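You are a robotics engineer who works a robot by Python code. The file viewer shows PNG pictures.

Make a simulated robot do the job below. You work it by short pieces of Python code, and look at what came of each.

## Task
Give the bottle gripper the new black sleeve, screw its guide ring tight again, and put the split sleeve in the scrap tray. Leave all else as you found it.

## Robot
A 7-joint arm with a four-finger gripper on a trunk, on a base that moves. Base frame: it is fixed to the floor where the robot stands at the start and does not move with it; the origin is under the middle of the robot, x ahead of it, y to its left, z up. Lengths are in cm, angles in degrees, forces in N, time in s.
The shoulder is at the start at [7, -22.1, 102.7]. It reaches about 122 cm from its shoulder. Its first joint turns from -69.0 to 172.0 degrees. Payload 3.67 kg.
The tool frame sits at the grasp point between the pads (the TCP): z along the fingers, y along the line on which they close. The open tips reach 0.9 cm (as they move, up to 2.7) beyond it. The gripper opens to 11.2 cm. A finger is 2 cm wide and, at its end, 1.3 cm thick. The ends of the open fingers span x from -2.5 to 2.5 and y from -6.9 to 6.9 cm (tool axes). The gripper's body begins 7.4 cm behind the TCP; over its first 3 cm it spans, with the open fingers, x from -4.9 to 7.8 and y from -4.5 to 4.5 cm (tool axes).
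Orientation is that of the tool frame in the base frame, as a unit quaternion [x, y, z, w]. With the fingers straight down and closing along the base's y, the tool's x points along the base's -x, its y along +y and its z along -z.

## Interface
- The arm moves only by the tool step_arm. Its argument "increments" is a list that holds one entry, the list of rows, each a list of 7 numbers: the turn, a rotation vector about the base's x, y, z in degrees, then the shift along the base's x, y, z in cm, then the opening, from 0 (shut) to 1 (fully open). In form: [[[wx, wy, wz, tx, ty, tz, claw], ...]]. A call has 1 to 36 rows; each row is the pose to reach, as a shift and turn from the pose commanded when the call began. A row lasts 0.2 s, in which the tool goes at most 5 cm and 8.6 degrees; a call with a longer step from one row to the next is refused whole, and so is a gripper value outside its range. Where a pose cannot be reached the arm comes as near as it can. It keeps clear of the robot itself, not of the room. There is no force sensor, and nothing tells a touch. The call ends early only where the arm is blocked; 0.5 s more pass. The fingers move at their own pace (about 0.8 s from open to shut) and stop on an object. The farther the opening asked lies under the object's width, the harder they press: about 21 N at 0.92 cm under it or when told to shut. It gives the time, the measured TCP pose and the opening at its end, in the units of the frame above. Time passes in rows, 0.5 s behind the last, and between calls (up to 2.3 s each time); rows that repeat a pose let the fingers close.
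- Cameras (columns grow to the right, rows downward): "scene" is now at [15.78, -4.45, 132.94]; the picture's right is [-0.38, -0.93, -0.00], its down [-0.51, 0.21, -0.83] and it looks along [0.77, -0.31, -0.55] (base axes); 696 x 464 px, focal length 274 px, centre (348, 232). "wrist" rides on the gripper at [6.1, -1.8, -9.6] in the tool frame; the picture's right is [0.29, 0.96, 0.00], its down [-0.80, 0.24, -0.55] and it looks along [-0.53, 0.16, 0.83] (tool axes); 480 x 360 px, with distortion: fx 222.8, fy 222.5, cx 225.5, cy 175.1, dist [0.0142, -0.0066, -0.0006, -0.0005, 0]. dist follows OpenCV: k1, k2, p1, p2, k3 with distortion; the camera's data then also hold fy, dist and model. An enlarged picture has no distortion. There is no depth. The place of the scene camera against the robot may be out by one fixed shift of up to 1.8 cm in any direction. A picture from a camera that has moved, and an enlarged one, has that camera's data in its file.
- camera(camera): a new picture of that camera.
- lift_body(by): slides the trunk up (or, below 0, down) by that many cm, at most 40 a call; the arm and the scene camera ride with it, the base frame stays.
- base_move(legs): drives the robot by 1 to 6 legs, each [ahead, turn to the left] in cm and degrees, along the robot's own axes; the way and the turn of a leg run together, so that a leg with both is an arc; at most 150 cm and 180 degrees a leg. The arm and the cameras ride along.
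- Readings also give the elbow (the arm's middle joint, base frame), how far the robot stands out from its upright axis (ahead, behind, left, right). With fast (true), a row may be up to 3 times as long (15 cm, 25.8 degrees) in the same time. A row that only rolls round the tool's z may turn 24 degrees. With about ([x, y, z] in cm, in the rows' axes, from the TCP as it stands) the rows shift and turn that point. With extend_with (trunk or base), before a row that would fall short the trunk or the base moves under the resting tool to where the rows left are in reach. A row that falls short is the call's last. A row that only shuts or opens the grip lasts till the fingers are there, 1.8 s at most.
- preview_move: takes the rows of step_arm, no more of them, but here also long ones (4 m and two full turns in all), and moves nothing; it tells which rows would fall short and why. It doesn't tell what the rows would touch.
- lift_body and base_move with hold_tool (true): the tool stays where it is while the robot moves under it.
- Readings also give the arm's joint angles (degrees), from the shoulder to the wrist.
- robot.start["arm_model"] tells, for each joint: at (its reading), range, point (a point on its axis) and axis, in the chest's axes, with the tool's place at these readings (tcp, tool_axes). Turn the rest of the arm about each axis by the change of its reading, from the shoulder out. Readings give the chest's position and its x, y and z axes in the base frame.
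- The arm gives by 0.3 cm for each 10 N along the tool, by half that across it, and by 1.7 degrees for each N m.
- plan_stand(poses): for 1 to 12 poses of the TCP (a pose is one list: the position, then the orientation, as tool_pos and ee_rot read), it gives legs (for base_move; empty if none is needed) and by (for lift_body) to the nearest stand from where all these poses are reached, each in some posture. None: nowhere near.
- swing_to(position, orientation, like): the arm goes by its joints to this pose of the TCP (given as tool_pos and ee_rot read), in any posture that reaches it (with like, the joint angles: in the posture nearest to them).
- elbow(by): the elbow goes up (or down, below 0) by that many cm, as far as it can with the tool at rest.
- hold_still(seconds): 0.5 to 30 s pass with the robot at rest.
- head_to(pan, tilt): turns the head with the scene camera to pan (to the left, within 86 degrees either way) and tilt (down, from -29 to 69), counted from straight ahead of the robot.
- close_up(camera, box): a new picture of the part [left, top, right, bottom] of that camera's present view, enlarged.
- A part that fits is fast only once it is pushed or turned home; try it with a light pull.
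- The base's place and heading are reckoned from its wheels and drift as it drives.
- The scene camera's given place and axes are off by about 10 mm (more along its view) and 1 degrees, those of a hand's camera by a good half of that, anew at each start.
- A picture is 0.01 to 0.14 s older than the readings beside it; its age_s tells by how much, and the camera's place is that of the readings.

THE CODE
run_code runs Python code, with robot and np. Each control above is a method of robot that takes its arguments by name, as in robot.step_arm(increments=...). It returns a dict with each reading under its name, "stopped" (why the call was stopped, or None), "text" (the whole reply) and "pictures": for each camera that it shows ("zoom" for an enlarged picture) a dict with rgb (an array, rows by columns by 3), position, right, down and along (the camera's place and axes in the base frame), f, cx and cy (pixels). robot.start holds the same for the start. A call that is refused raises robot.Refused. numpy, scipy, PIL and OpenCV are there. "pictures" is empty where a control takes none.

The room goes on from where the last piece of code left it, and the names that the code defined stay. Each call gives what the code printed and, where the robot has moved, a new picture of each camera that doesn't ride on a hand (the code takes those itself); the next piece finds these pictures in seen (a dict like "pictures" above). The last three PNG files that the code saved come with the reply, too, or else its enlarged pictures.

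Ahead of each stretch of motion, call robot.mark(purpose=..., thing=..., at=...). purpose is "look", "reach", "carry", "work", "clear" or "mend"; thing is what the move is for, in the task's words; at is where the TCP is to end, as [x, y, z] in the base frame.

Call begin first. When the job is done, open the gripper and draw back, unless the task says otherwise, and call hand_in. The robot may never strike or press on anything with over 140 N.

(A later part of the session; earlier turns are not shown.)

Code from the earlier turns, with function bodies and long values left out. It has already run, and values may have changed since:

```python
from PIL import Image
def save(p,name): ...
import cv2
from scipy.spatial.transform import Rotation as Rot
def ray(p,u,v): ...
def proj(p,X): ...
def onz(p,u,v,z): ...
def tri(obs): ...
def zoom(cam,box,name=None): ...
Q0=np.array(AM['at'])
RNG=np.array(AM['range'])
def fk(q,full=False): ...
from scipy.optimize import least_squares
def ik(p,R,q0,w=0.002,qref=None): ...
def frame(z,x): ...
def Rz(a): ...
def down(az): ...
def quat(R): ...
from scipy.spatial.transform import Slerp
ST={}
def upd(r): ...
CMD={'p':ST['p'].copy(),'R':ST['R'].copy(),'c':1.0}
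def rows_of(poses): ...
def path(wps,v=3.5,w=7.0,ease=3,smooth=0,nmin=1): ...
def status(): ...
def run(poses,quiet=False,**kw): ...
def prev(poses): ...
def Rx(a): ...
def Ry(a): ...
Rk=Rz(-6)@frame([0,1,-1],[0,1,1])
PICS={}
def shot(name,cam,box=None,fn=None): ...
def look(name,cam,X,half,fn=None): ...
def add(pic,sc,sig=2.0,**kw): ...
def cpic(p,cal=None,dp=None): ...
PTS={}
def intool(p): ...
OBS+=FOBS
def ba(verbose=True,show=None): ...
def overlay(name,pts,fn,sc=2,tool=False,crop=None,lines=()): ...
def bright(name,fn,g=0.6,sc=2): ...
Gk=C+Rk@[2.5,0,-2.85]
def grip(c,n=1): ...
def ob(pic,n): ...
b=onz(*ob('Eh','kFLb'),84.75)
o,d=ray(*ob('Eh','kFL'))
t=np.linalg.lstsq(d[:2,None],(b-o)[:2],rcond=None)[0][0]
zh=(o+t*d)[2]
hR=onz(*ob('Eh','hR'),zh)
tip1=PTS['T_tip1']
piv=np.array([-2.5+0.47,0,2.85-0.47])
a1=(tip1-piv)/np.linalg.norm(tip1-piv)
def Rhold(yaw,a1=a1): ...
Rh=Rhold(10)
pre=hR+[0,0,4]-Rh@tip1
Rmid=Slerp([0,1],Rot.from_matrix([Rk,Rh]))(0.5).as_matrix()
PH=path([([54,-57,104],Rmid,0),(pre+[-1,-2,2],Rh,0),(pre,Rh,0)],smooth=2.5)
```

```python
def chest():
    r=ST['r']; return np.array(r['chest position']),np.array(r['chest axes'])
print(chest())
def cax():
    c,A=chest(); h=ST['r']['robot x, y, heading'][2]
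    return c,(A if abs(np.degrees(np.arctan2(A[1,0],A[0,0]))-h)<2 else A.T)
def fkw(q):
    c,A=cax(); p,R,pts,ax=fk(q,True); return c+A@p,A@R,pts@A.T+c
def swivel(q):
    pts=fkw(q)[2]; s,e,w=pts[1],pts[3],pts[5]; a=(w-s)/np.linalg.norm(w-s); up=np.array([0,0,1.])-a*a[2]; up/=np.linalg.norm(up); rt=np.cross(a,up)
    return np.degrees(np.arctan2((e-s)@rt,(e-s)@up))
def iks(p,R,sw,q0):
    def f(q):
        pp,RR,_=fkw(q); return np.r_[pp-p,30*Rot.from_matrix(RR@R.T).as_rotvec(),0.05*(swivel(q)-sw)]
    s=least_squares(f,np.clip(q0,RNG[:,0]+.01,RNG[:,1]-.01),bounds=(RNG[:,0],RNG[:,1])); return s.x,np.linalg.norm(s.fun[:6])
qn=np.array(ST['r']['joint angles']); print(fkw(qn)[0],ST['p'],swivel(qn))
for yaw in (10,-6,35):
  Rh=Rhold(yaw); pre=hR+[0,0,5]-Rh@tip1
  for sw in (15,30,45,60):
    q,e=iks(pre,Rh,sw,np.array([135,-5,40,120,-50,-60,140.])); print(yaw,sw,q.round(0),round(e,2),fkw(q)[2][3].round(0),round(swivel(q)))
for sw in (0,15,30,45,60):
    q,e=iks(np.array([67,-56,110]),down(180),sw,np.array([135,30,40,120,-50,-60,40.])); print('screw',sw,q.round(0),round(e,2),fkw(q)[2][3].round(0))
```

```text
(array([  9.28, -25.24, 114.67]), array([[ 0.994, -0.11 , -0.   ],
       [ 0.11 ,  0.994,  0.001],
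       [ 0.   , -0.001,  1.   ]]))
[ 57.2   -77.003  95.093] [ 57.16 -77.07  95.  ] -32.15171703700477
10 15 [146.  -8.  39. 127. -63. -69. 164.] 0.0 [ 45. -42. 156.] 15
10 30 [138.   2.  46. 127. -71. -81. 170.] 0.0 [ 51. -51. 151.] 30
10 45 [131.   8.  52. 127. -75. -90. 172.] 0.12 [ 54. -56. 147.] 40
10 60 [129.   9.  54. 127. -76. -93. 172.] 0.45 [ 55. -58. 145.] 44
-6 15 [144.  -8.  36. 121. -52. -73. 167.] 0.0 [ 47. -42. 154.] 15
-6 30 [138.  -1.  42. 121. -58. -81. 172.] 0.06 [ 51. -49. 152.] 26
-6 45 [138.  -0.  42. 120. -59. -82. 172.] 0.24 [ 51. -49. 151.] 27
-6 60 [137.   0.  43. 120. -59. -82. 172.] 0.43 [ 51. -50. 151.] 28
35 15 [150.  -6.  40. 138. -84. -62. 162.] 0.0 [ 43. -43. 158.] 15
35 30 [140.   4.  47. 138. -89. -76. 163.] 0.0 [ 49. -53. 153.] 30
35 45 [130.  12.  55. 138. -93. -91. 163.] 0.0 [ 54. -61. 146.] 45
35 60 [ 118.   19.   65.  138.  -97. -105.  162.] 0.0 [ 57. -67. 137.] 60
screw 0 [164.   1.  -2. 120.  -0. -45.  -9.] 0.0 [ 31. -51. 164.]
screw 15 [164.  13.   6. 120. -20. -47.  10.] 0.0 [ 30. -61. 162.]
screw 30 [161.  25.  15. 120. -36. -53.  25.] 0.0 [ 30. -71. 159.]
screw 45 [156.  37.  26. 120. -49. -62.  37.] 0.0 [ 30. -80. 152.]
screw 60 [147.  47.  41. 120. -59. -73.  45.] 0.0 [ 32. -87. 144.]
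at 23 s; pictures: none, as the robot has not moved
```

```python
Rh=Rhold(18); pre=hR+[0,0,5]-Rh@tip1
qh,e=iks(pre,Rh,22,np.array([135,-5,40,120,-50,-60,140.])); print(qh.round(0),e,pre)
for s in np.linspace(0,1,11):
    p,R,pts=fkw(qn+(qh-qn)*s); print(round(s,1),p.round(0),'tip',(p+R@tip1).round(0),'cam',(p+R@[8,-2,-10]).round(0),'z',R[:,2].round(2),'el',pts[3].round(0),'wr',pts[5].round(0))
```

```text
[143.  -3.  43. 130. -73. -73. 165.] 8.314113433267314e-13 [ 60.165 -37.621  98.477]
0.0 [ 57. -77.  95.] tip [ 58. -70.  92.] cam [ 55. -78. 108.] z [ 0.08  0.7  -0.71] el [ 54. -60. 146.] wr [ 56. -93. 111.]
0.1 [ 55. -70.  94.] tip [ 54. -62.  92.] cam [ 57. -72. 107.] z [-0.2   0.75 -0.63] el [ 53. -59. 147.] wr [ 59. -86. 108.]
0.2 [ 52. -64.  94.] tip [ 50. -57.  92.] cam [ 58. -66. 105.] z [-0.47  0.69 -0.55] el [ 53. -57. 147.] wr [ 63. -80. 106.]
0.3 [ 50. -60.  94.] tip [ 45. -54.  92.] cam [ 58. -59. 104.] z [-0.7   0.53 -0.48] el [ 53. -56. 148.] wr [ 65. -72. 105.]
0.4 [ 48. -58.  95.] tip [ 42. -53.  92.] cam [ 57. -54. 103.] z [-0.85  0.29 -0.44] el [ 52. -55. 149.] wr [ 67. -65. 104.]
0.5 [ 47. -57.  95.] tip [ 41. -53.  92.] cam [ 55. -49. 101.] z [-0.9   0.01 -0.43] el [ 52. -53. 150.] wr [ 67. -57. 105.]
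0.6 [ 48. -55.  95.] tip [ 41. -54.  91.] cam [ 54. -45. 100.] z [-0.84 -0.28 -0.46] el [ 51. -52. 151.] wr [ 67. -49. 106.]
0.7 [ 51. -53.  96.] tip [ 45. -54.  91.] cam [ 53. -41.  99.] z [-0.67 -0.53 -0.52] el [ 50. -51. 152.] wr [ 65. -41. 107.]
0.8 [ 54. -50.  96.] tip [ 50. -53.  90.] cam [ 53. -37.  98.] z [-0.41 -0.69 -0.59] el [ 49. -49. 153.] wr [ 63. -34. 109.]
0.9 [ 57. -45.  97.] tip [ 56. -48.  90.] cam [ 54. -32.  98.] z [-0.1  -0.75 -0.65] el [ 48. -48. 154.] wr [ 60. -28. 111.]
1.0 [ 60. -38.  98.] tip [ 61. -41.  91.] cam [ 54. -26. 100.] z [ 0.22 -0.69 -0.69] el [ 47. -47. 155.] wr [ 55. -22. 114.]
at 23 s; pictures: none, as the robot has not moved
```

```python
for P,s_ in (([54,-62,106],0.5),([55,-66,105],0.4)):
  Rmid=Slerp([0,1],Rot.from_matrix([Rk,Rh]))(s_).as_matrix()
  qm,e=iks(np.array(P,float),Rmid,28,np.array([150,20,20,120,-30,-50,90.])); print(qm.round(0),e)
  for s in np.linspace(0,1,9):
    p,R,pts=fkw(qn+(qm-qn)*s); print(round(s,2),p.round(0),'tip',(p+R@tip1).round(0),'cam',(p+R@[8,-2,-10]).round(0),'z',R[:,2].round(2),'el',pts[3].round(0),'wr',pts[5].round(0))
```

```text
[170.  55.  17. 138. -66. -65. 130.] 0.5375398300911076
0.0 [ 57. -77.  95.] tip [ 58. -70.  92.] cam [ 55. -78. 108.] z [ 0.08  0.7  -0.71] el [ 54. -60. 146.] wr [ 56. -93. 111.]
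0.12 [ 52. -72.  95.] tip [ 52. -65.  93.] cam [ 53. -75. 107.] z [-0.13  0.79 -0.59] el [ 50. -65. 148.] wr [ 55. -90. 108.]
0.25 [ 48. -68.  95.] tip [ 46. -61.  94.] cam [ 52. -72. 107.] z [-0.33  0.8  -0.5 ] el [ 45. -69. 150.] wr [ 55. -86. 106.]
0.38 [ 44. -66.  96.] tip [ 42. -59.  95.] cam [ 51. -68. 107.] z [-0.52  0.72 -0.46] el [ 41. -73. 151.] wr [ 56. -82. 106.]
0.5 [ 43. -65.  97.] tip [ 39. -58.  95.] cam [ 49. -64. 108.] z [-0.65  0.57 -0.51] el [ 36. -77. 151.] wr [ 57. -77. 108.]
0.62 [ 43. -64.  97.] tip [ 38. -59.  94.] cam [ 48. -61. 109.] z [-0.66  0.38 -0.64] el [ 31. -81. 151.] wr [ 57. -72. 112.]
0.75 [ 45. -64.  98.] tip [ 41. -59.  93.] cam [ 48. -58. 110.] z [-0.54  0.2  -0.82] el [ 26. -85. 149.] wr [ 57. -68. 116.]
0.88 [ 49. -63. 101.] tip [ 47. -60.  94.] cam [ 49. -56. 112.] z [-0.28  0.06 -0.96] el [ 22. -88. 147.] wr [ 56. -64. 122.]
1.0 [ 54. -62. 106.] tip [ 55. -59.  99.] cam [ 51. -54. 115.] z [ 0.08 -0.01 -1.  ] el [ 18. -91. 144.] wr [ 53. -62. 128.]
[170.  69.  17. 133. -66. -72. 125.] 0.7370098500771711
0.0 [ 57. -77.  95.] tip [ 58. -70.  92.] cam [ 55. -78. 108.] z [ 0.08  0.7  -0.71] el [ 54. -60. 146.] wr [ 56. -93. 111.]
0.12 [ 52. -73.  95.] tip [ 52. -65.  93.] cam [ 53. -76. 107.] z [-0.11  0.81 -0.57] el [ 49. -66. 148.] wr [ 54. -91. 107.]
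0.25 [ 48. -69.  95.] tip [ 47. -62.  94.] cam [ 52. -74. 107.] z [-0.3   0.84 -0.45] el [ 44. -72. 149.] wr [ 54. -88. 105.]
0.38 [ 45. -67.  96.] tip [ 42. -59.  95.] cam [ 51. -70. 107.] z [-0.48  0.78 -0.39] el [ 39. -77. 149.] wr [ 55. -84. 105.]
0.5 [ 43. -66.  96.] tip [ 39. -59.  95.] cam [ 50. -67. 107.] z [-0.62  0.66 -0.44] el [ 34. -82. 148.] wr [ 57. -80. 106.]
0.62 [ 43. -65.  97.] tip [ 39. -59.  94.] cam [ 49. -65. 108.] z [-0.65  0.5  -0.58] el [ 28. -87. 146.] wr [ 58. -76. 110.]
0.75 [ 46. -65.  98.] tip [ 42. -60.  93.] cam [ 49. -62. 110.] z [-0.54  0.35 -0.76] el [ 23. -91. 143.] wr [ 58. -73. 114.]
0.88 [ 50. -65. 100.] tip [ 48. -61.  94.] cam [ 50. -60. 112.] z [-0.29  0.23 -0.93] el [ 19. -94. 139.] wr [ 57. -70. 120.]
1.0 [ 55. -66. 105.] tip [ 56. -62.  98.] cam [ 52. -59. 116.] z [ 0.06  0.15 -0.99] el [ 15. -97. 133.] wr [ 54. -69. 127.]
at 23 s; pictures: none, as the robot has not moved
```

```python
Rmid=Slerp([0,1],Rot.from_matrix([Rk,Rh]))(0.5).as_matrix()
for mid in ([54,-57,104],[57,-57,99],[56,-58,96]):
    for v in (3.5,2.0):
        PH=path([(mid,Rmid,0),(pre+[-1,-2,0.5],Rh,0),(pre,Rh,0)],smooth=2.5,v=v,w=2*v); print(mid,v,len(PH),end=' '); prev(PH)
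print(swivel(Q0))
```

```text
[54, -57, 104] 3.5 18 would fall short: row 12 (row 12: the arm would meet the robot's body; short by 2.5 cm and 6.0 degrees; another posture of the arm reaches the last pose; with extend_with the robot looks for a place from which the rows are in reach)
[54, -57, 104] 2.0 28 would fall short: row 16, 17, 18, 19, 20, 21, 22, 23, 24, 25, 26, 27, 28 (row 16: the arm would meet the robot's body; short by 1.2 cm and 3.0 degrees; another posture of the arm reaches the last pose; with extend_with the robot looks for a place from which the rows are in reach)
[57, -57, 99] 3.5 18 would fall short: row 13 (row 13: the arm would meet the robot's body; short by 2.4 cm and 7.0 degrees; another posture of the arm reaches the last pose; with extend_with the robot looks for a place from which the rows are in reach)
[57, -57, 99] 2.0 28 would fall short: row 18 (row 18: the arm would meet the robot's body; short by 0.5 cm and 1.0 degrees; another posture of the arm reaches the last pose; with extend_with the robot looks for a place from which the rows are in reach)
[56, -58, 96] 3.5 18 would fall short: row 12 (row 12: the arm would meet the robot's body; short by 0.4 cm and 1.0 degrees; another posture of the arm reaches the last pose; with extend_with the robot looks for a place from which the rows are in reach)
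[56, -58, 96] 2.0 28 would fall short: row 18 (row 18: the arm would meet the robot's body; short by 0.7 cm and 2.0 degrees; another posture of the arm reaches the last pose; with extend_with the robot looks for a place from which the rows are in reach)
-12.052839488802249
at 23 s; pictures: scene
```

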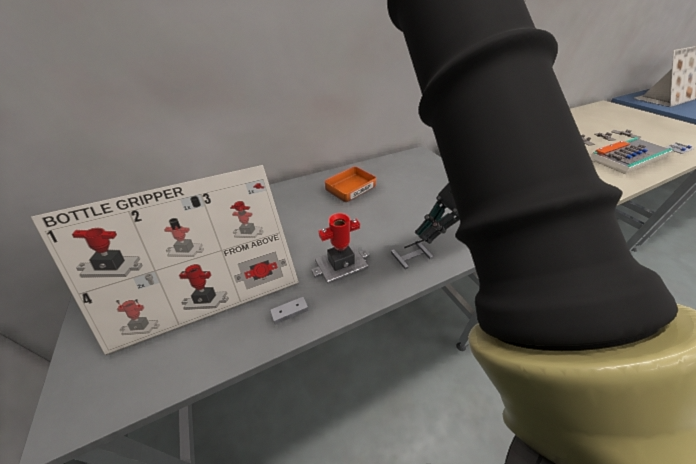

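```python
DZ=11
def jpath(qa,qb,dz=0,n=9,tip=tip1):
    for s in np.linspace(0,1,n):
        p,R,pts=fkw(qa+(qb-qa)*s); p=p+[0,0,dz]; pts=pts+[0,0,dz]; print(round(s,2),p.round(0),'tip',(p+R@tip).round(0),'cam',(p+R@[8,-2,-10]).round(0),'z',R[:,2].round(2),'el',pts[3].round(0),'wr',pts[5].round(0))
for sw in (25,40):
    qh,e=iks(pre-[0,0,DZ],Rh,sw,np.array([135,-5,40,120,-50,-60,140.])); print('hold',sw,qh.round(0),round(e,2),fkw(qh)[2][3]+[0,0,DZ])
    q,e=iks(np.array([67,-56,109-DZ]),down(180),sw,np.array([135,30,40,120,-50,-60,40.])); print('screw',sw,q.round(0),round(e,2),fkw(q)[2][3].round(0)+[0,0,DZ])
for P,s_,sw in (([57,-54,105],0.6,25),([57,-62,105],0.4,20)):
  Rmid=Slerp([0,1],Rot.from_matrix([Rk,Rh]))(s_).as_matrix()
  qm,e=iks(np.array(P,float)-[0,0,DZ],Rmid,sw,np.array([150,20,20,120,-30,-50,90.])); print(qm.round(0),e); jpath(qn,qm,DZ)
```

```text
hold 25 [138. -17.  33. 128. -74. -58. 172.] 0.41 [ 50.384 -34.455 160.241]
screw 25 [152.  22.  12. 123. -42. -39.  29.] 0.0 [ 38. -70. 167.]
hold 40 [136. -14.  34. 128. -76. -62. 172.] 0.79 [ 51.892 -37.404 159.635]
screw 40 [148.  34.  22. 123. -57. -49.  42.] 0.0 [ 37. -79. 161.]
[153.  21.  14. 140. -78. -34. 150.] 8.565097487097745e-13
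0.0 [ 57. -77. 106.] tip [ 58. -70. 103.] cam [ 55. -78. 119.] z [ 0.08  0.7  -0.71] el [ 54. -60. 157.] wr [ 56. -93. 122.]
0.12 [ 52. -72. 104.] tip [ 51. -65. 101.] cam [ 54. -74. 117.] z [-0.21  0.71 -0.67] el [ 52. -61. 159.] wr [ 56. -88. 119.]
0.25 [ 47. -69. 103.] tip [ 45. -62. 100.] cam [ 53. -69. 115.] z [-0.47  0.62 -0.63] el [ 50. -62. 160.] wr [ 57. -83. 117.]
0.38 [ 44. -68. 103.] tip [ 40. -62.  99.] cam [ 51. -65. 113.] z [-0.64  0.43 -0.63] el [ 48. -63. 162.] wr [ 58. -77. 117.]
0.5 [ 43. -67. 102.] tip [ 38. -63.  97.] cam [ 50. -61. 111.] z [-0.71  0.2  -0.68] el [ 46. -65. 163.] wr [ 59. -72. 117.]
0.62 [ 44. -67. 101.] tip [ 40. -64.  96.] cam [ 49. -58. 110.] z [-0.64 -0.03 -0.77] el [ 44. -66. 164.] wr [ 59. -66. 118.]
0.75 [ 48. -65. 101.] tip [ 45. -63.  94.] cam [ 50. -55. 110.] z [-0.45 -0.19 -0.87] el [ 42. -67. 166.] wr [ 58. -60. 121.]
0.88 [ 53. -60. 102.] tip [ 51. -59.  95.] cam [ 52. -50. 111.] z [-0.18 -0.23 -0.96] el [ 39. -68. 167.] wr [ 57. -55. 124.]
1.0 [ 57. -54. 105.] tip [ 57. -52.  97.] cam [ 53. -45. 113.] z [ 0.11 -0.16 -0.98] el [ 37. -69. 168.] wr [ 55. -51. 127.]
[159.  24.  -7. 135. -29. -21.  92.] 6.362895570677602e-14
0.0 [ 57. -77. 106.] tip [ 58. -70. 103.] cam [ 55. -78. 119.] z [ 0.08  0.7  -0.71] el [ 54. -60. 157.] wr [ 56. -93. 122.]
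0.12 [ 54. -75. 104.] tip [ 54. -68. 101.] cam [ 54. -76. 117.] z [-0.08  0.68 -0.72] el [ 51. -62. 159.] wr [ 55. -90. 120.]
0.25 [ 51. -73. 103.] tip [ 50. -66. 100.] cam [ 53. -73. 116.] z [-0.22  0.63 -0.74] el [ 49. -63. 161.] wr [ 55. -87. 120.]
0.38 [ 49. -72. 102.] tip [ 47. -65.  98.] cam [ 52. -70. 115.] z [-0.32  0.55 -0.77] el [ 46. -65. 163.] wr [ 56. -84. 119.]
0.5 [ 48. -70. 102.] tip [ 46. -65.  97.] cam [ 51. -68. 114.] z [-0.37  0.44 -0.82] el [ 44. -66. 164.] wr [ 56. -80. 120.]
0.62 [ 48. -69. 101.] tip [ 46. -64.  96.] cam [ 51. -65. 113.] z [-0.35  0.32 -0.88] el [ 41. -68. 166.] wr [ 56. -76. 121.]
0.75 [ 50. -68. 102.] tip [ 49. -63.  95.] cam [ 52. -62. 113.] z [-0.26  0.22 -0.94] el [ 38. -69. 167.] wr [ 56. -73. 122.]
0.88 [ 53. -65. 103.] tip [ 53. -61.  96.] cam [ 53. -59. 114.] z [-0.11  0.16 -0.98] el [ 35. -71. 168.] wr [ 56. -69. 124.]
1.0 [ 57. -62. 105.] tip [ 57. -58.  98.] cam [ 54. -56. 116.] z [ 0.07  0.15 -0.99] el [ 32. -72. 168.] wr [ 55. -65. 127.]
at 23 s; pictures: none, as the robot has not moved
```

```python
for DZ in (0,11):
  for lam in (-115,-130,-150):
    Rh=Rhold(lam-90); pre=hR+[0,0,1]-Rh@tip1
    for sw in (-15,10,35):
        best=min([iks(pre-[0,0,DZ],Rh,sw,np.array([135,10,0,130,a,b,c])) for a,b,c in((50,-80,-160),(50,-80,160),(0,-60,-120))],key=lambda x:x[1]+0.001*abs(swivel(x[0])-sw))
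        q,e=best; print(DZ,lam,sw,q.round(0),round(e,2),fkw(q)[2][3].round(0)+[0,0,DZ],round(swivel(q)))
```

```text
0 -115 -15 [ 146.   -9.  -13.  141.   96.  -60. -168.] 0.0 [ 46. -44. 155.] -15
0 -115 10 [ 149.   13.   -3.  141.   92.  -36. -170.] 0.0 [ 41. -63. 156.] 10
0 -115 35 [ 148.   36.    9.  141.   82.  -12. -167.] 0.0 [ 36. -81. 149.] 35
0 -130 -15 [147. -11. -11. 144. -70.  58.  14.] 1.62 [ 46. -43. 156.] -15
0 -130 10 [149.  12.  -1. 144. -66.  35.   2.] 1.62 [ 41. -62. 157.] 10
0 -130 35 [147.  35.  10. 144. -39.  15. -34.] 1.62 [ 37. -80. 149.] 35
0 -150 -15 [149. -14.  -5. 144. -53.  50.  24.] 5.96 [ 44. -39. 156.] -15
0 -150 10 [149.   9.   5. 144. -39.  32.  -2.] 5.96 [ 42. -59. 157.] 10
0 -150 35 [145.  31.  16. 144.   1.  24. -52.] 5.96 [ 40. -77. 149.] 35
11 -115 -15 [130.  -7. -12. 137. -73.  61.  -2.] 0.0 [ 56. -47. 156.] -15
11 -115 10 [133.  15.  -1. 137. 105. -38. 170.] 0.0 [ 51. -66. 157.] 10
11 -115 35 [131.  37.  11. 137. 114. -15. 152.] 0.0 [ 44. -82. 150.] 35
11 -130 -15 [130. -10. -10. 143. -56.  64.  -2.] 0.0 [ 56. -45. 156.] -15
11 -130 10 [132.  13.   0. 143. 129. -44. 160.] 0.0 [ 52. -64. 157.] 10
11 -130 35 [129.  36.  12. 143. 149. -28. 128.] 0.0 [ 45. -81. 150.] 35
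11 -150 -15 [129. -15.  -5. 144. -35.  65.   6.] 3.11 [ 56. -40. 155.] -15
11 -150 10 [129.   8.   5. 144. -28.  52. -19.] 3.11 [ 55. -60. 155.] 10
11 -150 35 [125.  31.  17. 144. -12.  44. -49.] 3.11 [ 50. -78. 149.] 35
at 23 s; pictures: none, as the robot has not moved
```

```python
Rh=Rhold(16); pre=hR+[0,0,5]-Rh@tip1
BG=np.array([[67.5+0.107*y,-56.5+y,z] for y in np.linspace(-5,5,5) for z in (97,99)]+[[67.5+2.4*np.cos(a),-56.5+2.4*np.sin(a),z] for a in np.linspace(0,6.28,9) for z in (93,97,101.5)])
def clear_q(q):
    p,R,pts=fkw(q); B=[(p+R@[0,0,z],r) for z,r in((0,3),(-4,5),(-9,6.5),(-14,6.5),(-19,6),(-23,7))]+[(p+R@[7.5,-2,-11],4)]
    return min(np.linalg.norm(BG-c,axis=1).min()-r for c,r in B),(p+R@tip1)[2],p
for P,s_,sw in (([58,-66,98],0.3,10),([58,-60,99],0.45,10),([57,-56,99],0.5,15),([56,-50,100],0.65,15),([58,-70,98],0.2,15),([58,-62,98],0.4,20)):
  Rmid=Slerp([0,1],Rot.from_matrix([Rk,Rh]))(s_).as_matrix()
  qm,e=iks(np.array(P,float),Rmid,sw,np.array([150,20,20,120,-30,-50,90.]))
  o=[clear_q(qn+(qm-qn)*s) for s in np.linspace(0,1,15)]; pp=np.array([x[2] for x in o])
  print(P,s_,sw,qm.round(0),round(e,2),'clear',round(min(x[0] for x in o),1),'tipz',round(min(x[1] for x in o),1),'len',np.linalg.norm(np.diff(pp,axis=0),axis=1).sum().round(0),'xmin',pp[:,0].min().round(0))
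```

```text
[58, -66, 98] 0.3 10 [160.  18. -18. 129.  14. -33.  49.] 0.0 clear 6.2 tipz 89.8 len 14.0 xmin 54.0
[58, -60, 99] 0.45 10 [163.  13.  -6. 135. -12. -23.  80.] 0.0 clear 3.4 tipz 88.6 len 22.0 xmin 52.0
[57, -56, 99] 0.5 15 [163.  15.   2. 138. -37. -24. 110.] 0.0 clear 3.6 tipz 87.8 len 28.0 xmin 49.0
[56, -50, 100] 0.65 15 [162.  10.  17. 141. -60. -34. 142.] 0.0 clear 4.9 tipz 88.6 len 35.0 xmin 47.0
[58, -70, 98] 0.2 15 [160.  26. -21. 124.  14. -41.  46.] 0.0 clear 9.1 tipz 90.9 len 11.0 xmin 54.0
[58, -62, 98] 0.4 20 [163.  23.  -6. 133. -23. -27.  88.] 0.0 clear 4.2 tipz 87.7 len 23.0 xmin 50.0
at 23 s; pictures: none, as the robot has not moved
```

```python
def swing(p,R,like):
    r=upd(robot.swing_to(position=list(map(float,p)),orientation=list(map(float,quat(R))),like=list(map(float,like))))
    if r['stopped']: print(r['text']); CMD.update(p=ST['p'].copy(),R=ST['R'].copy())
    else: CMD.update(p=np.array(p,float),R=R.copy())
    status()
Rmid=Slerp([0,1],Rot.from_matrix([Rk,Rh]))(0.2).as_matrix()
qm,e=iks(np.array([58,-70,98.]),Rmid,12,np.array([160,26,-21,124,14,-41,46.])); print(qm)
swing([58,-70,98],Rmid,qm)
Rm2=Slerp([0,1],Rot.from_matrix([Rk,Rh]))(0.55).as_matrix()
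PH=path([([56,-55,100],Rm2,0),(pre+[-1,-2,0.5],Rh,0),(pre,Rh,0)],smooth=2.5); prev(PH); print(len(PH))
```

```text
[159.39   23.245 -22.377 123.943  18.077 -41.707  41.66 ]
t 25.4 stop None p [ 58.01 -70.05  98.05] dp [ 0.01 -0.05  0.05] dR [ 0.27  0.01 -0.1 ] open 0.61 q [159.1, 22.8, -22.6, 123.9, 19.2, -42.1, 40.8] el [31.07, -71.59, 157.98] chest 114.68
would fall short: row 10 (row 10: the arm would meet the robot's body; short by 0.6 cm and 2.0 degrees; another posture of the arm reaches the last pose; with extend_with the robot looks for a place from which the rows are in reach)
15
at 25 s; pictures: scene
```

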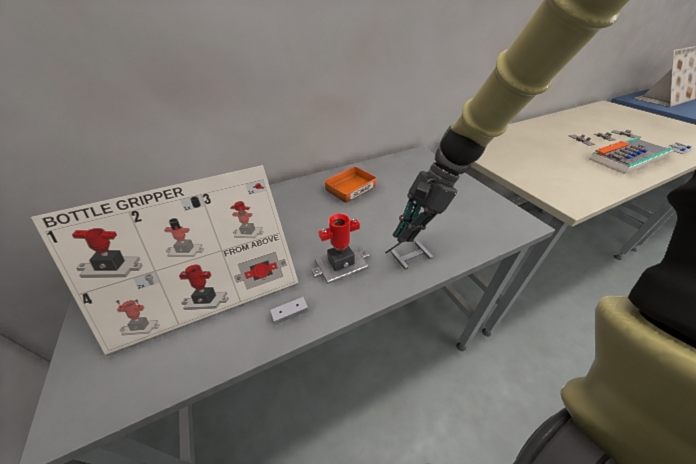

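```python
def sim(poses,q=None,every=1):
    q=np.array(ST['r']['joint angles']) if q is None else q; c,A=cax()
    for i,(p,R,_) in enumerate(poses):
        q,e=ik(A.T@(p-c),A.T@R,q)
        if i%every==0 or i==len(poses)-1: print(i+1,p.round(0),q.round(0),round(e,2),fkw(q)[2][3].round(0),round(swivel(q)))
    return q
sim(PH)
for yaw in (16,0,30):
  Rh_=Rhold(yaw); pre_=hR+[0,0,5]-Rh_@tip1
  for s_,mid in ((0.55,[56,-55,100]),(0.85,[56,-55,100]),(0.3,[56,-50,100])):
    Rm2=Slerp([0,1],Rot.from_matrix([Rk,Rh_]))(s_).as_matrix()
    PH=path([(mid,Rm2,0),(pre_,Rh_,0)],smooth=2.5,v=2.5,w=5); print(yaw,s_,len(PH),end=' '); prev(PH)
```

```text
1 [ 58. -69.  98.] [159.  21. -22. 125.  19. -40.  41.] 0.0 [ 32. -70. 158.] 11
2 [ 58. -68.  98.] [160.  18. -21. 127.  19. -37.  42.] 0.0 [ 32. -68. 159.] 9
3 [ 57. -65.  99.] [160.  14. -19. 130.  20. -33.  43.] 0.0 [ 32. -64. 161.] 6
4 [ 57. -62.  99.] [161.   7. -16. 134.  21. -28.  45.] 0.0 [ 33. -58. 162.] 2
5 [ 57. -60.  99.] [162.   0. -12. 137.  22. -24.  48.] 0.0 [ 33. -51. 163.] -3
6 [ 57. -57. 100.] [163.  -7.  -8. 139.  23. -22.  51.] 0.0 [ 33. -44. 163.] -9
7 [ 57. -54. 100.] [164. -15.  -4. 140.  25. -20.  55.] 0.0 [ 33. -37. 162.] -16
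8 [ 57. -51. 100.] [165. -23.   0. 140.  23. -19.  61.] 0.0 [ 32. -30. 160.] -22
9 [ 57. -49. 100.] [166. -23.   8. 139.  -5. -19.  93.] 0.0 [ 31. -29. 160.] -20
10 [ 58. -46.  99.] [166. -23.  15. 138. -28. -23. 119.] 0.0 [ 31. -29. 160.] -18
11 [ 58. -44.  99.] [165. -23.  21. 136. -41. -30. 135.] 0.0 [ 32. -29. 160.] -15
12 [ 59. -41.  99.] [163. -23.  26. 134. -49. -38. 145.] 0.0 [ 33. -28. 159.] -12
13 [ 59. -40.  99.] [161. -23.  30. 132. -53. -45. 150.] 0.0 [ 35. -28. 158.] -9
14 [ 60. -38.  99.] [159. -23.  31. 130. -54. -49. 152.] 0.0 [ 36. -28. 158.] -7
15 [ 60. -38.  98.] [158. -23.  32. 129. -54. -49. 152.] 0.0 [ 36. -28. 157.] -6
16 0.55 18 would fall short: row 12 (row 12: the arm would meet the robot's body; short by 0.7 cm and 2.0 degrees; another posture of the arm reaches the last pose; with extend_with the robot looks for a place from which the rows are in reach)
16 0.85 23 would fall short: row 13 (row 13: the arm would meet the robot's body; short by 0.5 cm and 1.0 degrees; another posture of the arm reaches the last pose; with extend_with the robot looks for a place from which the rows are in reach)
16 0.3 25 would fall short: row 19 (row 19: the arm would meet the robot's body; short by 0.9 cm and 5.0 degrees; another posture of the arm reaches the last pose; with extend_with the robot looks for a place from which the rows are in reach)
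0 0.55 18 would fall short: row 12 (row 12: the arm would meet the robot's body; short by 1.1 cm and 2.0 degrees; another posture of the arm reaches the last pose; with extend_with the robot looks for a place from which the rows are in reach)
0 0.85 23 would fall short: row 14 (row 14: the arm would meet the robot's body; short by 1.4 cm and 3.0 degrees; another posture of the arm reaches the last pose; with extend_with the robot looks for a place from which the rows are in reach)
0 0.3 24 every row is in reach
30 0.55 19 would fall short: row 13 (row 13: the arm would meet the robot's body; short by 1.7 cm and 4.0 degrees; another posture of the arm reaches the last pose; with extend_with the robot looks for a place from which the rows are in reach)
30 0.85 23 would fall short: row 13, 14, 15, 16, 17, 18, 19, 20, 21, 22, 23 (row 13: joint 4 at its end (1 is at the shoulder); short by 0.7 cm and 2.0 degrees; another posture of the arm reaches the last pose; with extend_with the robot looks for a place from which the rows are in reach)
30 0.3 25 would fall short: row 18 (row 18: the arm would meet the robot's body; short by 0.4 cm and 2.0 degrees; another posture of the arm reaches the last pose; with extend_with the robot looks for a place from which the rows are in reach)
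at 25 s; pictures: scene
```

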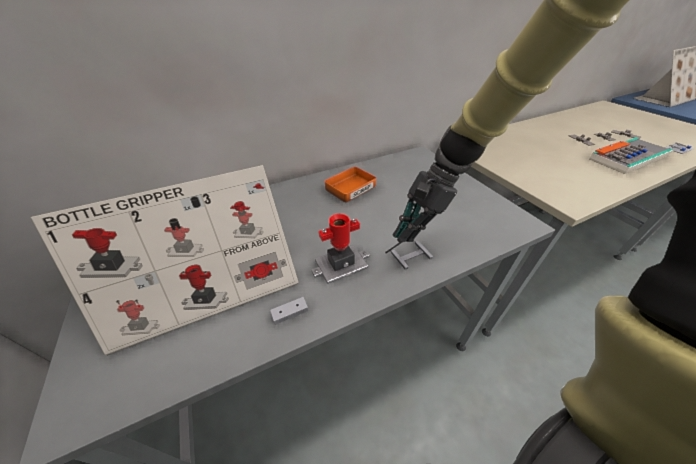

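```python
qn=np.array(ST['r']['joint angles'])
for yaw,h,sw,off in ((16,5,22,[0,0]),(20,8,25,[-3,0]),(16,9,25,[-4,-2]),(25,8,28,[-2,0])):
    Rh_=Rhold(yaw); pre_=hR+[off[0],off[1],h]-Rh_@tip1
    qm,e=iks(pre_,Rh_,sw,np.array([143,-3,43,130,-73,-73,165.]))
    o=[clear_q(qn+(qm-qn)*s) for s in np.linspace(0,1,21)]; pp=np.array([x[2] for x in o])
    print(yaw,h,sw,qm.round(0),round(e,2),'clear',round(min(x[0] for x in o),1),'tipz',round(min(x[1] for x in o),1),'len',np.linalg.norm(np.diff(pp,axis=0),axis=1).sum().round(0),'xmin',pp[:,0].min().round(0))
jpath(qn,qm)
```

```text
16 5 22 [143.  -3.  43. 129. -71. -73. 166.] 0.0 clear 1.0 tipz 90.9 len 34.0 xmin 55.0
20 8 25 [146.   1.  47. 134. -72. -76. 165.] 0.0 clear 2.5 tipz 92.4 len 34.0 xmin 53.0
16 9 25 [147.   3.  46. 135. -70. -77. 166.] 0.0 clear 2.9 tipz 92.8 len 33.0 xmin 52.0
25 8 28 [144.   3.  49. 135. -77. -78. 164.] 0.0 clear 2.6 tipz 92.0 len 35.0 xmin 52.0
0.0 [ 58. -70.  98.] tip [ 58. -64.  93.] cam [ 55. -67. 110.] z [ 0.06  0.45 -0.89] el [ 31. -72. 158.] wr [ 57. -80. 118.]
0.12 [ 57. -64.  98.] tip [ 55. -58.  93.] cam [ 56. -61. 111.] z [-0.16  0.41 -0.9 ] el [ 34. -69. 158.] wr [ 60. -73. 118.]
0.25 [ 55. -59.  98.] tip [ 52. -54.  93.] cam [ 56. -55. 110.] z [-0.35  0.28 -0.9 ] el [ 36. -67. 158.] wr [ 62. -65. 118.]
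0.38 [ 53. -56.  98.] tip [ 49. -52.  92.] cam [ 55. -49. 109.] z [-0.46  0.07 -0.88] el [ 38. -64. 158.] wr [ 63. -57. 118.]
0.5 [ 52. -53.  98.] tip [ 48. -52.  92.] cam [ 53. -44. 108.] z [-0.49 -0.17 -0.86] el [ 40. -62. 158.] wr [ 63. -50. 117.]
0.62 [ 53. -51.  99.] tip [ 49. -51.  92.] cam [ 52. -40. 106.] z [-0.4  -0.4  -0.82] el [ 42. -59. 157.] wr [ 62. -42. 117.]
0.75 [ 54. -48.  99.] tip [ 51. -50.  92.] cam [ 51. -36. 104.] z [-0.22 -0.58 -0.78] el [ 43. -57. 157.] wr [ 59. -35. 117.]
0.88 [ 56. -44. 100.] tip [ 55. -46.  93.] cam [ 51. -32. 103.] z [ 0.03 -0.67 -0.74] el [ 45. -54. 156.] wr [ 55. -29. 117.]
1.0 [ 58. -38. 101.] tip [ 59. -41.  94.] cam [ 51. -27. 103.] z [ 0.31 -0.66 -0.69] el [ 46. -52. 155.] wr [ 51. -23. 117.]
at 25 s; pictures: none, as the robot has not moved
```

```python
for yaw,h,sw,off in ((16,12,22,[-5,-2]),(16,13,25,[-3,-2]),(12,12,20,[-6,0]),(18,11,22,[-6,-3])):
    Rh_=Rhold(yaw); pre_=hR+[off[0],off[1],h]-Rh_@tip1
    qm,e=iks(pre_,Rh_,sw,np.array([143,-3,43,130,-73,-73,165.]))
    o=[clear_q(qn+(qm-qn)*s) for s in np.linspace(0,1,21)]; pp=np.array([x[2] for x in o])
    print(yaw,h,sw,qm.round(0),round(e,2),'clear',round(min(x[0] for x in o),1),'tipz',round(min(x[1] for x in o),1),'len',np.linalg.norm(np.diff(pp,axis=0),axis=1).sum().round(0),'xmin',pp[:,0].min().round(0))
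Rh=Rhold(16); pre=hR+[-5,-2,12]-Rh@tip1
qm,e=iks(pre,Rh,22,np.array([143,-3,43,130,-73,-73,165.]))
assert min(clear_q(qn+(qm-qn)*s)[0] for s in np.linspace(0,1,21))>3.5
swing(pre,Rh,qm)
shot('G','wrist',[0,0,480,360],'a.png'); look('Gs','scene',pre+Rh@[1,0,4],40,'b.png');
```

```text
16 12 22 [152.   3.  47. 136. -66. -76. 162.] 0.0 clear 3.6 tipz 93.0 len 33.0 xmin 52.0
16 13 25 [150.   5.  47. 133. -67. -79. 161.] 0.0 clear 3.2 tipz 93.0 len 34.0 xmin 53.0
12 12 20 [152.  -0.  48. 134. -61. -76. 164.] 0.0 clear 3.3 tipz 93.0 len 34.0 xmin 53.0
18 11 22 [152.   3.  46. 138. -69. -74. 164.] 0.0 clear 3.9 tipz 93.0 len 32.0 xmin 51.0
t 29.4 stop None p [ 55.18 -39.53 105.44] dp [-0.09  0.06 -0.04] dR [ 0.43 -0.01 -0.06] open 0.61 q [155.1, -0.3, 44.1, 135.8, -64.0, -71.2, 160.3] el [38.38, -47.74, 161.11] chest 114.82
at 29 s; pictures: scene, a.png, b.png
```

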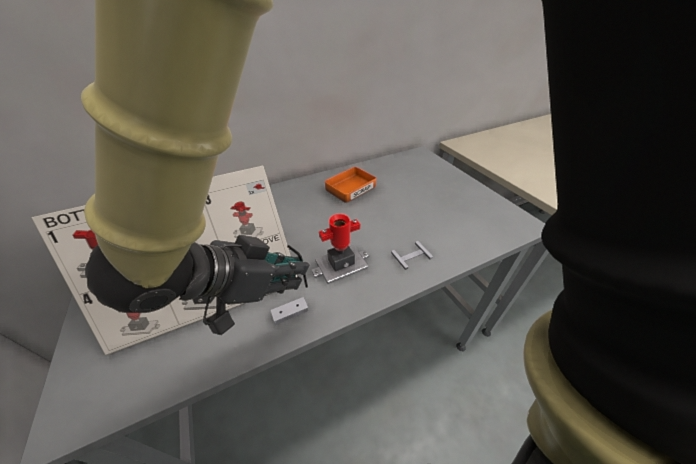

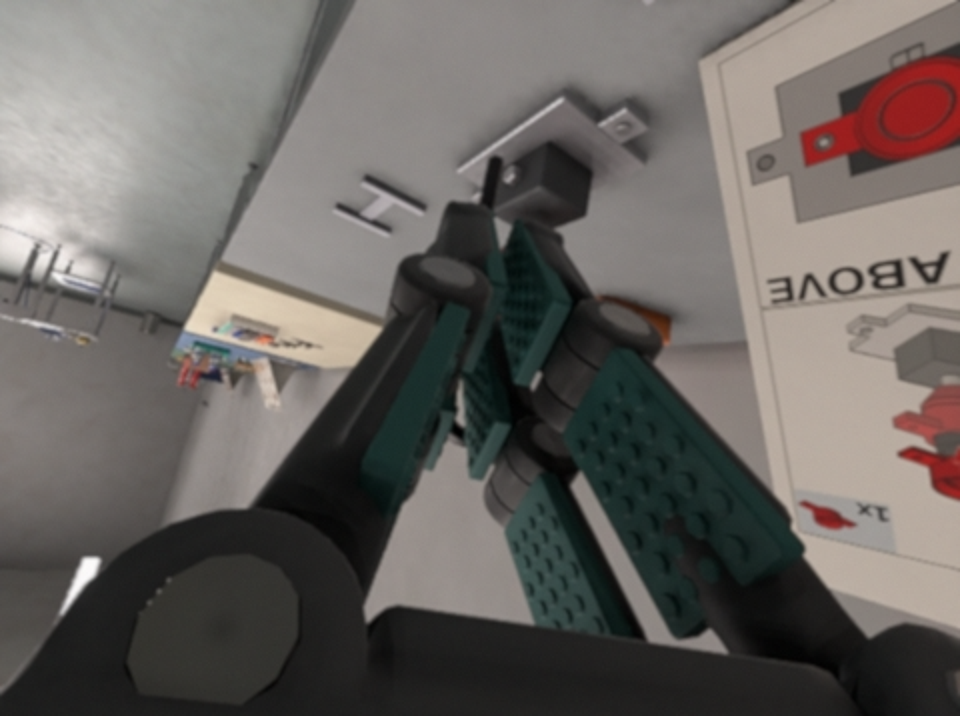

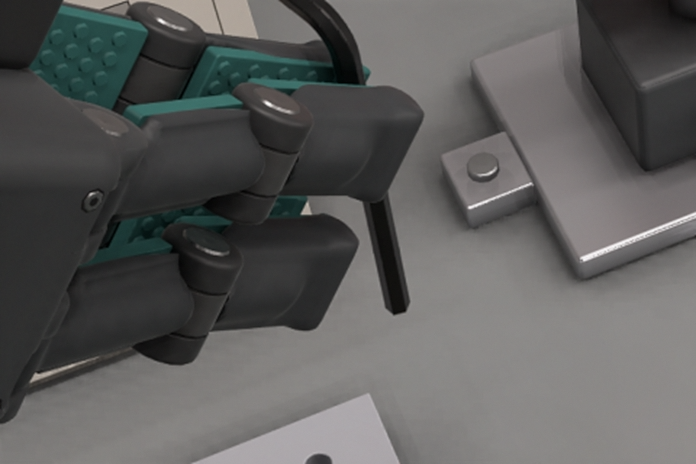

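```python
shot('Gb','wrist',[160,30,330,130],'a.png')
pre=hR+[0,0,1.5]-Rh@tip1
PH=path([(pre+[-0.5,0,3],Rh,0),(pre,Rh,0)],smooth=1.2,v=3); prev(PH); run(PH)
look('Hw','wrist',hR+[0,0,0.6],48); bright('Hw','b.png',g=0.7); look('Hs','scene',hR+[0,0.8,1.5],26); bright('Hs','c.png',g=0.7,sc=1.5)
```

```text
every row is in reach
t 31.5 stop None p [ 60.22 -37.54  94.84] dp [-0.05  0.05 -0.14] dR [-0.03  0.15 -0.15] open 0.61 q [143.0, -9.2, 38.4, 129.2, -70.8, -66.1, 167.4] el [47.73, -41.06, 153.62] chest 114.64
at 31 s; pictures: scene, a.png, b.png, c.png
```

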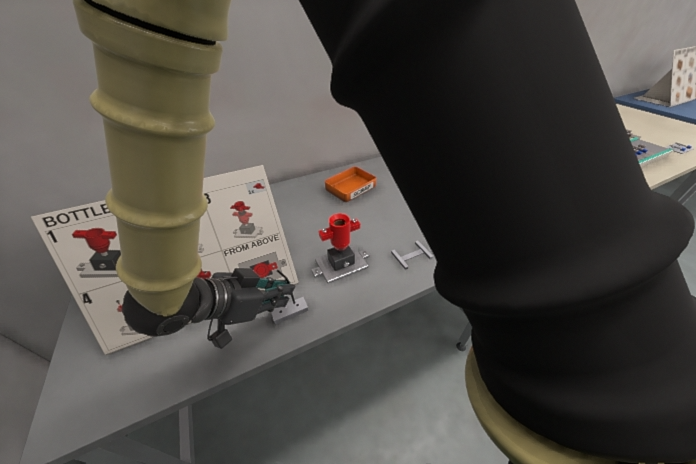

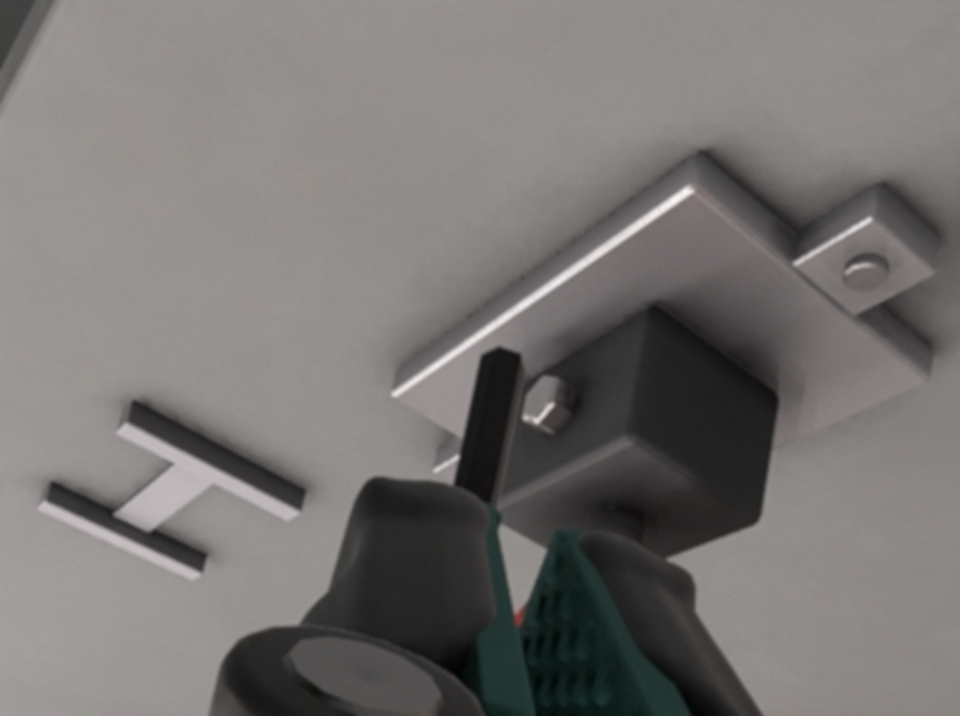

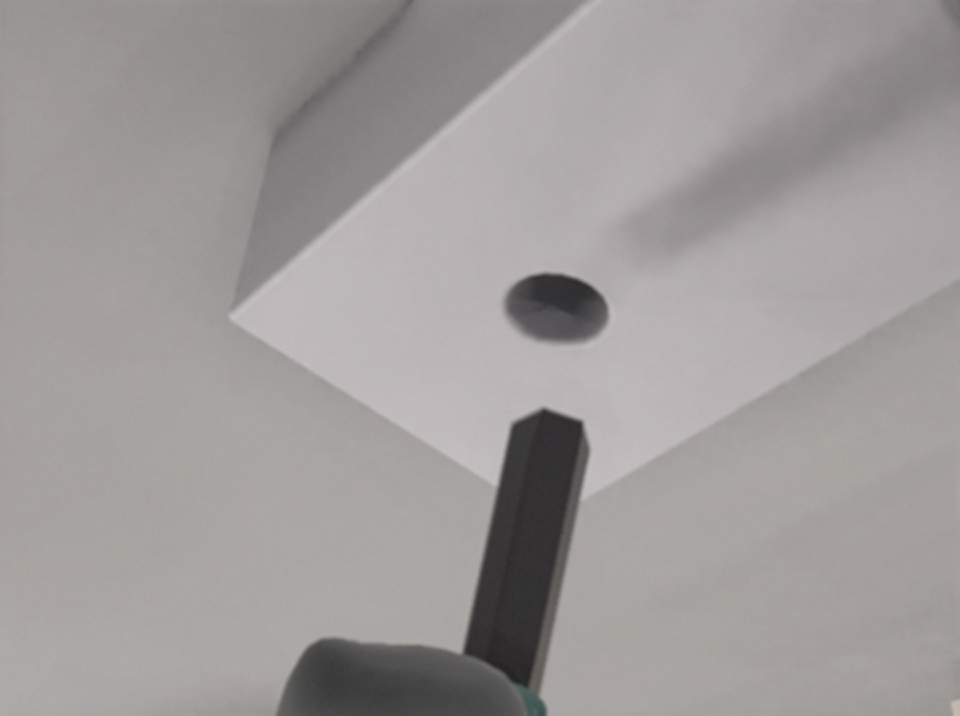

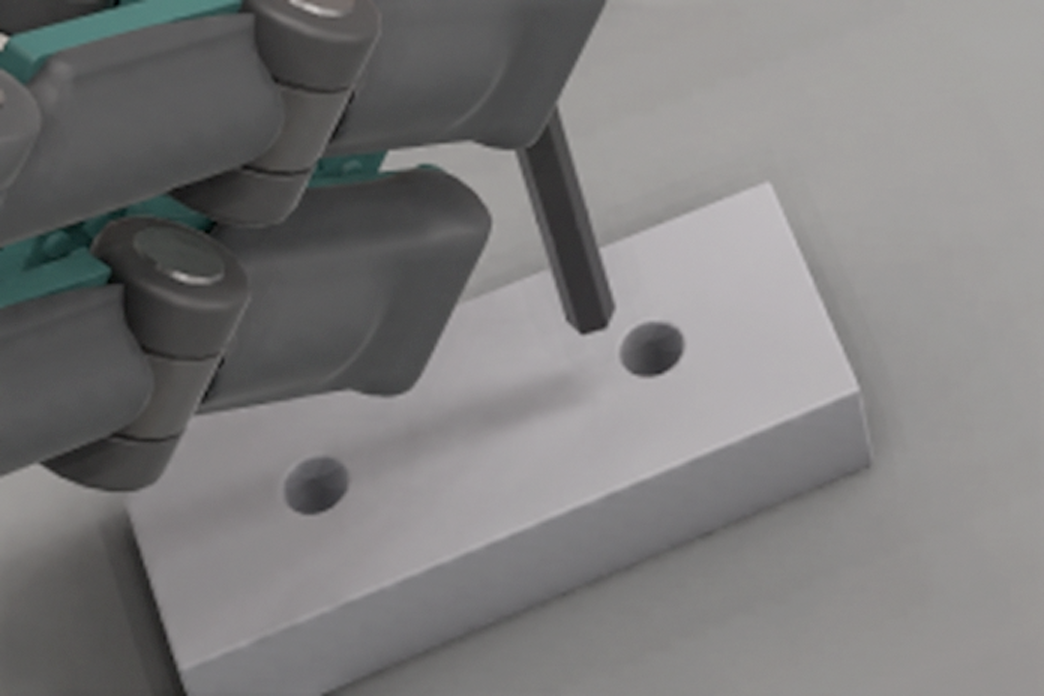

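```python
add('Hw',2,2.5,hR=(556,308),kFR=(231,317),T_tip2=(550.5,437))
add('Hs',1.5,2,hR=(652,349),hL=(316,485),kFR=(858,389),kBR=(769,182),T_tip2=(590.5,314.5))
add('Gs',1,1.5,T_tip2=(397,306),boltL=(483,164))
add('Gb',2,3,boltL=(867,274),bpFL=(694,188),bpFR=(392,394),LFL=(123,421),LFR=(117,433),LBL=(302,510),LBR=(290,521),RFL=(46,499),RFR=(39,509),RBL=(204,570),RBR=(196,579))
OBS[:]=[o for o in OBS if not(o[0]=='W1k' and o[1]=='LFR') and o[1] not in('hL','kBR','plL','plLn')]
PTS['T_tip2']=tip1.copy()
ba(show=['T_','bolt','bp','hR','kFR','scr','LFL'])
t=tri([ob('Hw','T_tip2'),ob('Hs','T_tip2')]); h=tri([ob('Hw','hR'),ob('Hs','hR')]); print(t,h,h[0]-t[0])
```

```text
cal {'w': array([-0.747, -0.083,  0.896,  0.022, -0.035,  0.111]), 's': array([ 0.065,  0.253,  1.916, -0.395, -0.367,  0.673])} sd [0.03  0.041 0.094 0.089 0.09  0.111 0.237 0.197 0.257 0.161 0.174 0.097]
half gap, ztip {1.88: array([1.057, 2.852]), 11.19: array([5.657, 0.869])} dx 0.017172749362319384
LFL [ 56.461 -69.989  85.882] [0.05 0.06 0.07]
boltL [ 68.419 -49.722  85.951] [0.16 0.16 0.21]
boltR [ 66.642 -63.866  86.18 ] [0.09 0.09 0.1 ]
bpBR [ 71.243 -62.974  85.809] [0.12 0.1  0.11]
bpFL [ 63.788 -50.444  85.823] [0.09 0.11 0.11]
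bpFR [ 62.383 -62.062  85.897] [0.07 0.08 0.07]
hR [ 61.027 -40.973  86.731] [0.08 0.14 0.11]
kFR [ 59.292 -42.746  86.706] [0.06 0.14 0.09]
scrR [ 66.898 -60.688  99.159] [0.09 0.09 0.09]
T_tip1 [ 3.067 -0.004  7.093] [0.06 0.05 0.08]
T_tip2 [ 2.853 -0.118  6.716] [0.05 0.04 0.18]
rms 0.6439849520636137
  big ('Bk', 'Fm0') [-3.051  0.214]
  big ('Bs', 'Fp0') [3.068 2.05 ]
(array([ 60.876, -40.341,  88.149]), [0.001, 0.001]) (array([ 61.011, -40.955,  86.749]), [0.005, 0.005]) [ 0.135 -0.614 -1.399]
at 31 s; pictures: none, as the robot has not moved
```

```python
for pic,n in (('E','T_tip1'),('Hw','T_tip2')):
    _,u,v=ob(pic,n); o,d=ray(intool(PICS[pic]),u,v); print(o+d*(7-o[2])/d[2])
o,d=ray(intool(PICS['Gb']),503/2,363/2); print(o+d*(7-o[2])/d[2])
OBS[:]=[(o[0],'T_tip1' if o[1]=='T_tip2' else o[1])+o[2:] for o in OBS]
add('E',2,3,T_tip1=(506,122)); add('Gb',2,3,T_tip1=(503,363))
ba(show=['T_','bolt','bp','hR','kFR','scr','LFL'])
t=tri([ob('Hw','T_tip1'),ob('Hs','T_tip1')]); h=tri([ob('Hw','hR'),ob('Hs','hR')]); print(t,h,h[0]-t[0]); print(ST['p']+ST['R']@PTS['T_tip1']); print(ST['D'])
print(ray(*ob('Hw','hR')),ray(*ob('Hs','hR')))
```

```text
[ 3.089 -0.002  7.   ]
[ 2.806 -0.072  7.   ]
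[2.967 0.096 7.   ]
cal {'w': array([-0.725, -0.081,  0.912,  0.021, -0.093,  0.105]), 's': array([ 0.283,  0.291,  2.133, -0.36 , -0.447,  0.731])} sd [0.029 0.041 0.091 0.087 0.091 0.109 0.223 0.211 0.204 0.172 0.18  0.096]
half gap, ztip {1.88: array([1.059, 2.835]), 11.19: array([5.643, 0.865])} dx 0.01933339982107405
LFL [ 56.44  -70.038  85.903] [0.05 0.05 0.06]
boltL [ 68.546 -49.917  85.775] [0.15 0.11 0.18]
boltR [ 66.585 -63.936  86.231] [0.08 0.08 0.1 ]
bpBR [ 71.171 -63.047  85.864] [0.11 0.08 0.11]
bpFL [ 63.801 -50.54   85.786] [0.09 0.09 0.11]
bpFR [ 62.36  -62.118  85.923] [0.07 0.07 0.07]
hR [ 61.126 -41.16   86.578] [0.05 0.07 0.06]
kFR [ 59.36  -42.927  86.579] [0.05 0.06 0.06]
scrR [ 66.819 -60.784  99.166] [0.09 0.07 0.09]
T_tip1 [ 2.851 -0.036  7.05 ] [0.04 0.04 0.07]
rms 0.8068077742157764
  big ('Bk', 'Fm0') [-3.427  0.178]
  big ('Bs', 'Fp0') [2.489 1.766]
  big ('Hw', 'T_tip1') [ 2.448 -3.267]
  big ('E', 'T_tip1') [-1.796  2.151]
  big ('Gb', 'T_tip1') [-4.653  1.824]
(array([ 60.969, -40.528,  88.009]), [0.006, 0.006]) (array([ 61.105, -41.141,  86.601]), [0.003, 0.003]) [ 0.136 -0.613 -1.408]
[ 61.023 -40.563  87.908]
{13.2: array([-0.004,  0.009, -0.002,  0.089,  0.058,  0.026]), 16.5: array([-0.019, -0.017, -0.009, -0.159,  0.115,  0.004]), 18.7: array([ 0.02 ,  0.002,  0.014,  0.031, -0.034, -0.018]), 22.7: array([ 0.005,  0.002, -0.001, -0.011,  0.014, -0.005]), 29.4: array([-0.006, -0.007, -0.002, -0.037, -0.01 ,  0.011]), 31.5: array([ 0.004,  0.009,  0.002,  0.012, -0.008,  0.004])}
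(array([ 55.13 , -28.512,  97.171]), array([ 0.341, -0.721, -0.603])) (array([ 24.366, -32.613, 141.658]), array([ 0.551, -0.128, -0.825]))
at 31 s; pictures: none, as the robot has not moved
```

```python
def warp_tool(name,ref):
    a=intool(PICS[name]); b=intool(PICS[ref])
    Ka=np.array([[a['f'],0,a['cx']],[0,a['f'],a['cy']],[0,0,1]]);Kb=np.array([[b['f'],0,b['cx']],[0,b['f'],b['cy']],[0,0,1]])
    return cv2.warpPerspective(PICS[name]['rgb'],np.diag([2,2,1])@Kb@np.linalg.inv(Ka),(960,720),flags=cv2.INTER_CUBIC)
for n in ('E','Gb','Hw','Bk','Ak'): c=intool(PICS[n]); print(n,c['position'],c['along'],c['right'],c['f'],c['cx'],c['cy'],PICS[n]['rgb'].shape)
ims=[warp_tool(n,'Gb')[280:720,340:680] for n in ('E','Gb','Hw')]
Image.fromarray((255*(np.hstack(ims)/255)**0.6).astype(np.uint8)).save('a.png')
```

```text
E [ 5.504 -2.288 -8.971] [-0.531  0.156  0.833] [0.286 0.958 0.003] 333.5 218.2 201.3 (358, 480, 3)
Gb [ 5.403 -2.223 -8.901] [-0.53   0.155  0.833] [0.284 0.959 0.002] 630.8 184.9 447.3 (358, 480, 3)
Hw [ 5.279 -2.437 -8.89 ] [-0.532  0.158  0.832] [0.285 0.959 0.   ] 1116.8 157.5 689.3 (358, 480, 3)
Bk [ 5.506 -2.335 -8.777] [-0.532  0.158  0.832] [0.288 0.958 0.002] 533.1 238.5 253.1 (358, 480, 3)
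Ak [ 5.574 -2.171 -8.902] [-0.531  0.159  0.832] [ 0.285  0.959 -0.002] 833.1 137.3 343.5 (358, 480, 3)
at 31 s; pictures: a.png
```

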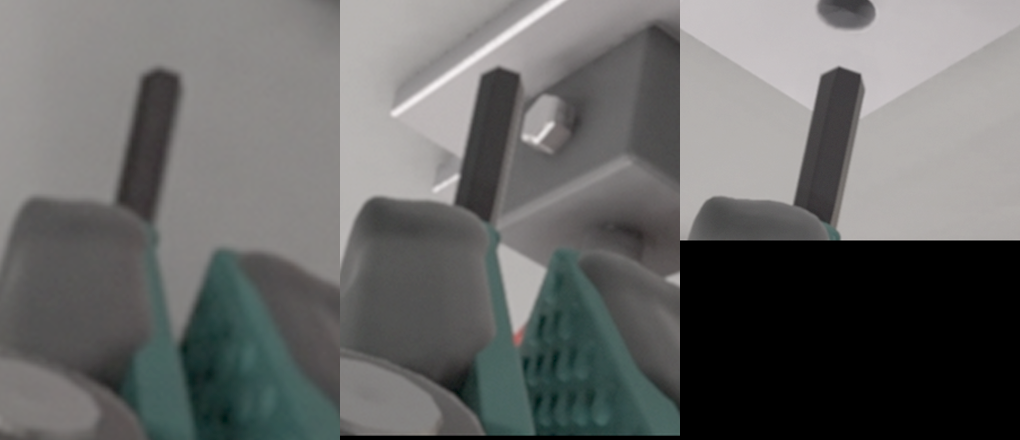

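```python
seen_t=set()
for n,p in PICS.items():
    if (p['cam'],p['t']) in seen_t: continue
    seen_t.add((p['cam'],p['t']))
    if p['cam']=='scene': print('S',n,p['t'],p['position'],np.round(p['along'],4).tolist(),np.round(p['right'],4).tolist())
for n,p in PICS.items():
    if p['cam']=='wrist' and 'cp' in p and (p['cam'],p['t']) in seen_t:
        seen_t.remove((p['cam'],p['t']))
        Rc=np.c_[p['right'],p['down'],p['along']]
        print('W',n,p['t'],'cam in read tool',p['tR'].T@(p['position']-p['tp']),np.degrees(Rot.from_matrix(p['tR'].T@Rc).as_rotvec()).round(2),' in cmd',p['cR'].T@(p['position']-p['cp']),np.degrees(Rot.from_matrix(p['cR'].T@Rc).as_rotvec()).round(2))
```

```text
S S1k 13.2 [ 23.36 -31.7  143.25] [0.6288, -0.3974, -0.6684] [-0.5345, -0.8452, -0.0003]
S Bs 18.7 [ 23.37 -31.68 143.3 ] [0.6288, -0.3973, -0.6684] [-0.5344, -0.8453, -0.0002]
S Cs 20.7 [ 23.37 -31.71 143.32] [0.6288, -0.3972, -0.6685] [-0.5344, -0.8452, -0.0004]
S Ds 21.2 [ 23.37 -31.7  143.32] [0.6288, -0.3973, -0.6684] [-0.5344, -0.8453, -0.0003]
S Es 22.7 [ 23.36 -31.72 143.26] [0.6288, -0.3972, -0.6684] [-0.5344, -0.8452, -0.0005]
S Gs 29.4 [ 23.35 -31.66 143.41] [0.6288, -0.3975, -0.6682] [-0.5344, -0.8452, -0.0001]
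S Hs 31.5 [ 23.34 -31.63 143.3 ] [0.6289, -0.3976, -0.6681] [-0.5344, -0.8453, 0.0]
W A 16.5 cam in read tool [ 6.202 -1.603 -9.707] [-28.99 -21.43  71.09]  in cmd [ 6.155 -1.601 -9.704] [-28.82 -21.35  71.08]
W B 18.7 cam in read tool [ 6.137 -1.766 -9.579] [-28.88 -21.58  70.86]  in cmd [ 6.144 -1.797 -9.568] [-28.91 -21.51  70.91]
W W1 13.2 cam in read tool [ 6.072 -1.841 -9.64 ] [-28.97 -21.56  71.02]  in cmd [ 14.886 -10.982 -25.786] [-28.55 -33.92  11.86]
W Ck 20.7 cam in read tool [ 6.264 -1.914 -9.546] [-28.99 -21.35  71.2 ]  in cmd [ 6.172 -1.977 -9.529] [-29.04 -21.26  70.74]
W E 22.7 cam in read tool [ 6.132 -1.718 -9.773] [-28.8  -21.58  71.  ]  in cmd [ 6.111 -1.837 -9.603] [-29.03 -21.25  70.77]
W G 29.4 cam in read tool [ 6.029 -1.651 -9.704] [-28.73 -21.55  71.12]  in cmd [ 6.046 -1.715 -9.78 ] [-28.49 -21.21  71.35]
W Hw 31.5 cam in read tool [ 5.908 -1.868 -9.693] [-28.99 -21.55  71.05]  in cmd [ 6.048 -1.866 -9.651] [-28.8  -21.67  71.  ]
at 31 s; pictures: none, as the robot has not moved
```

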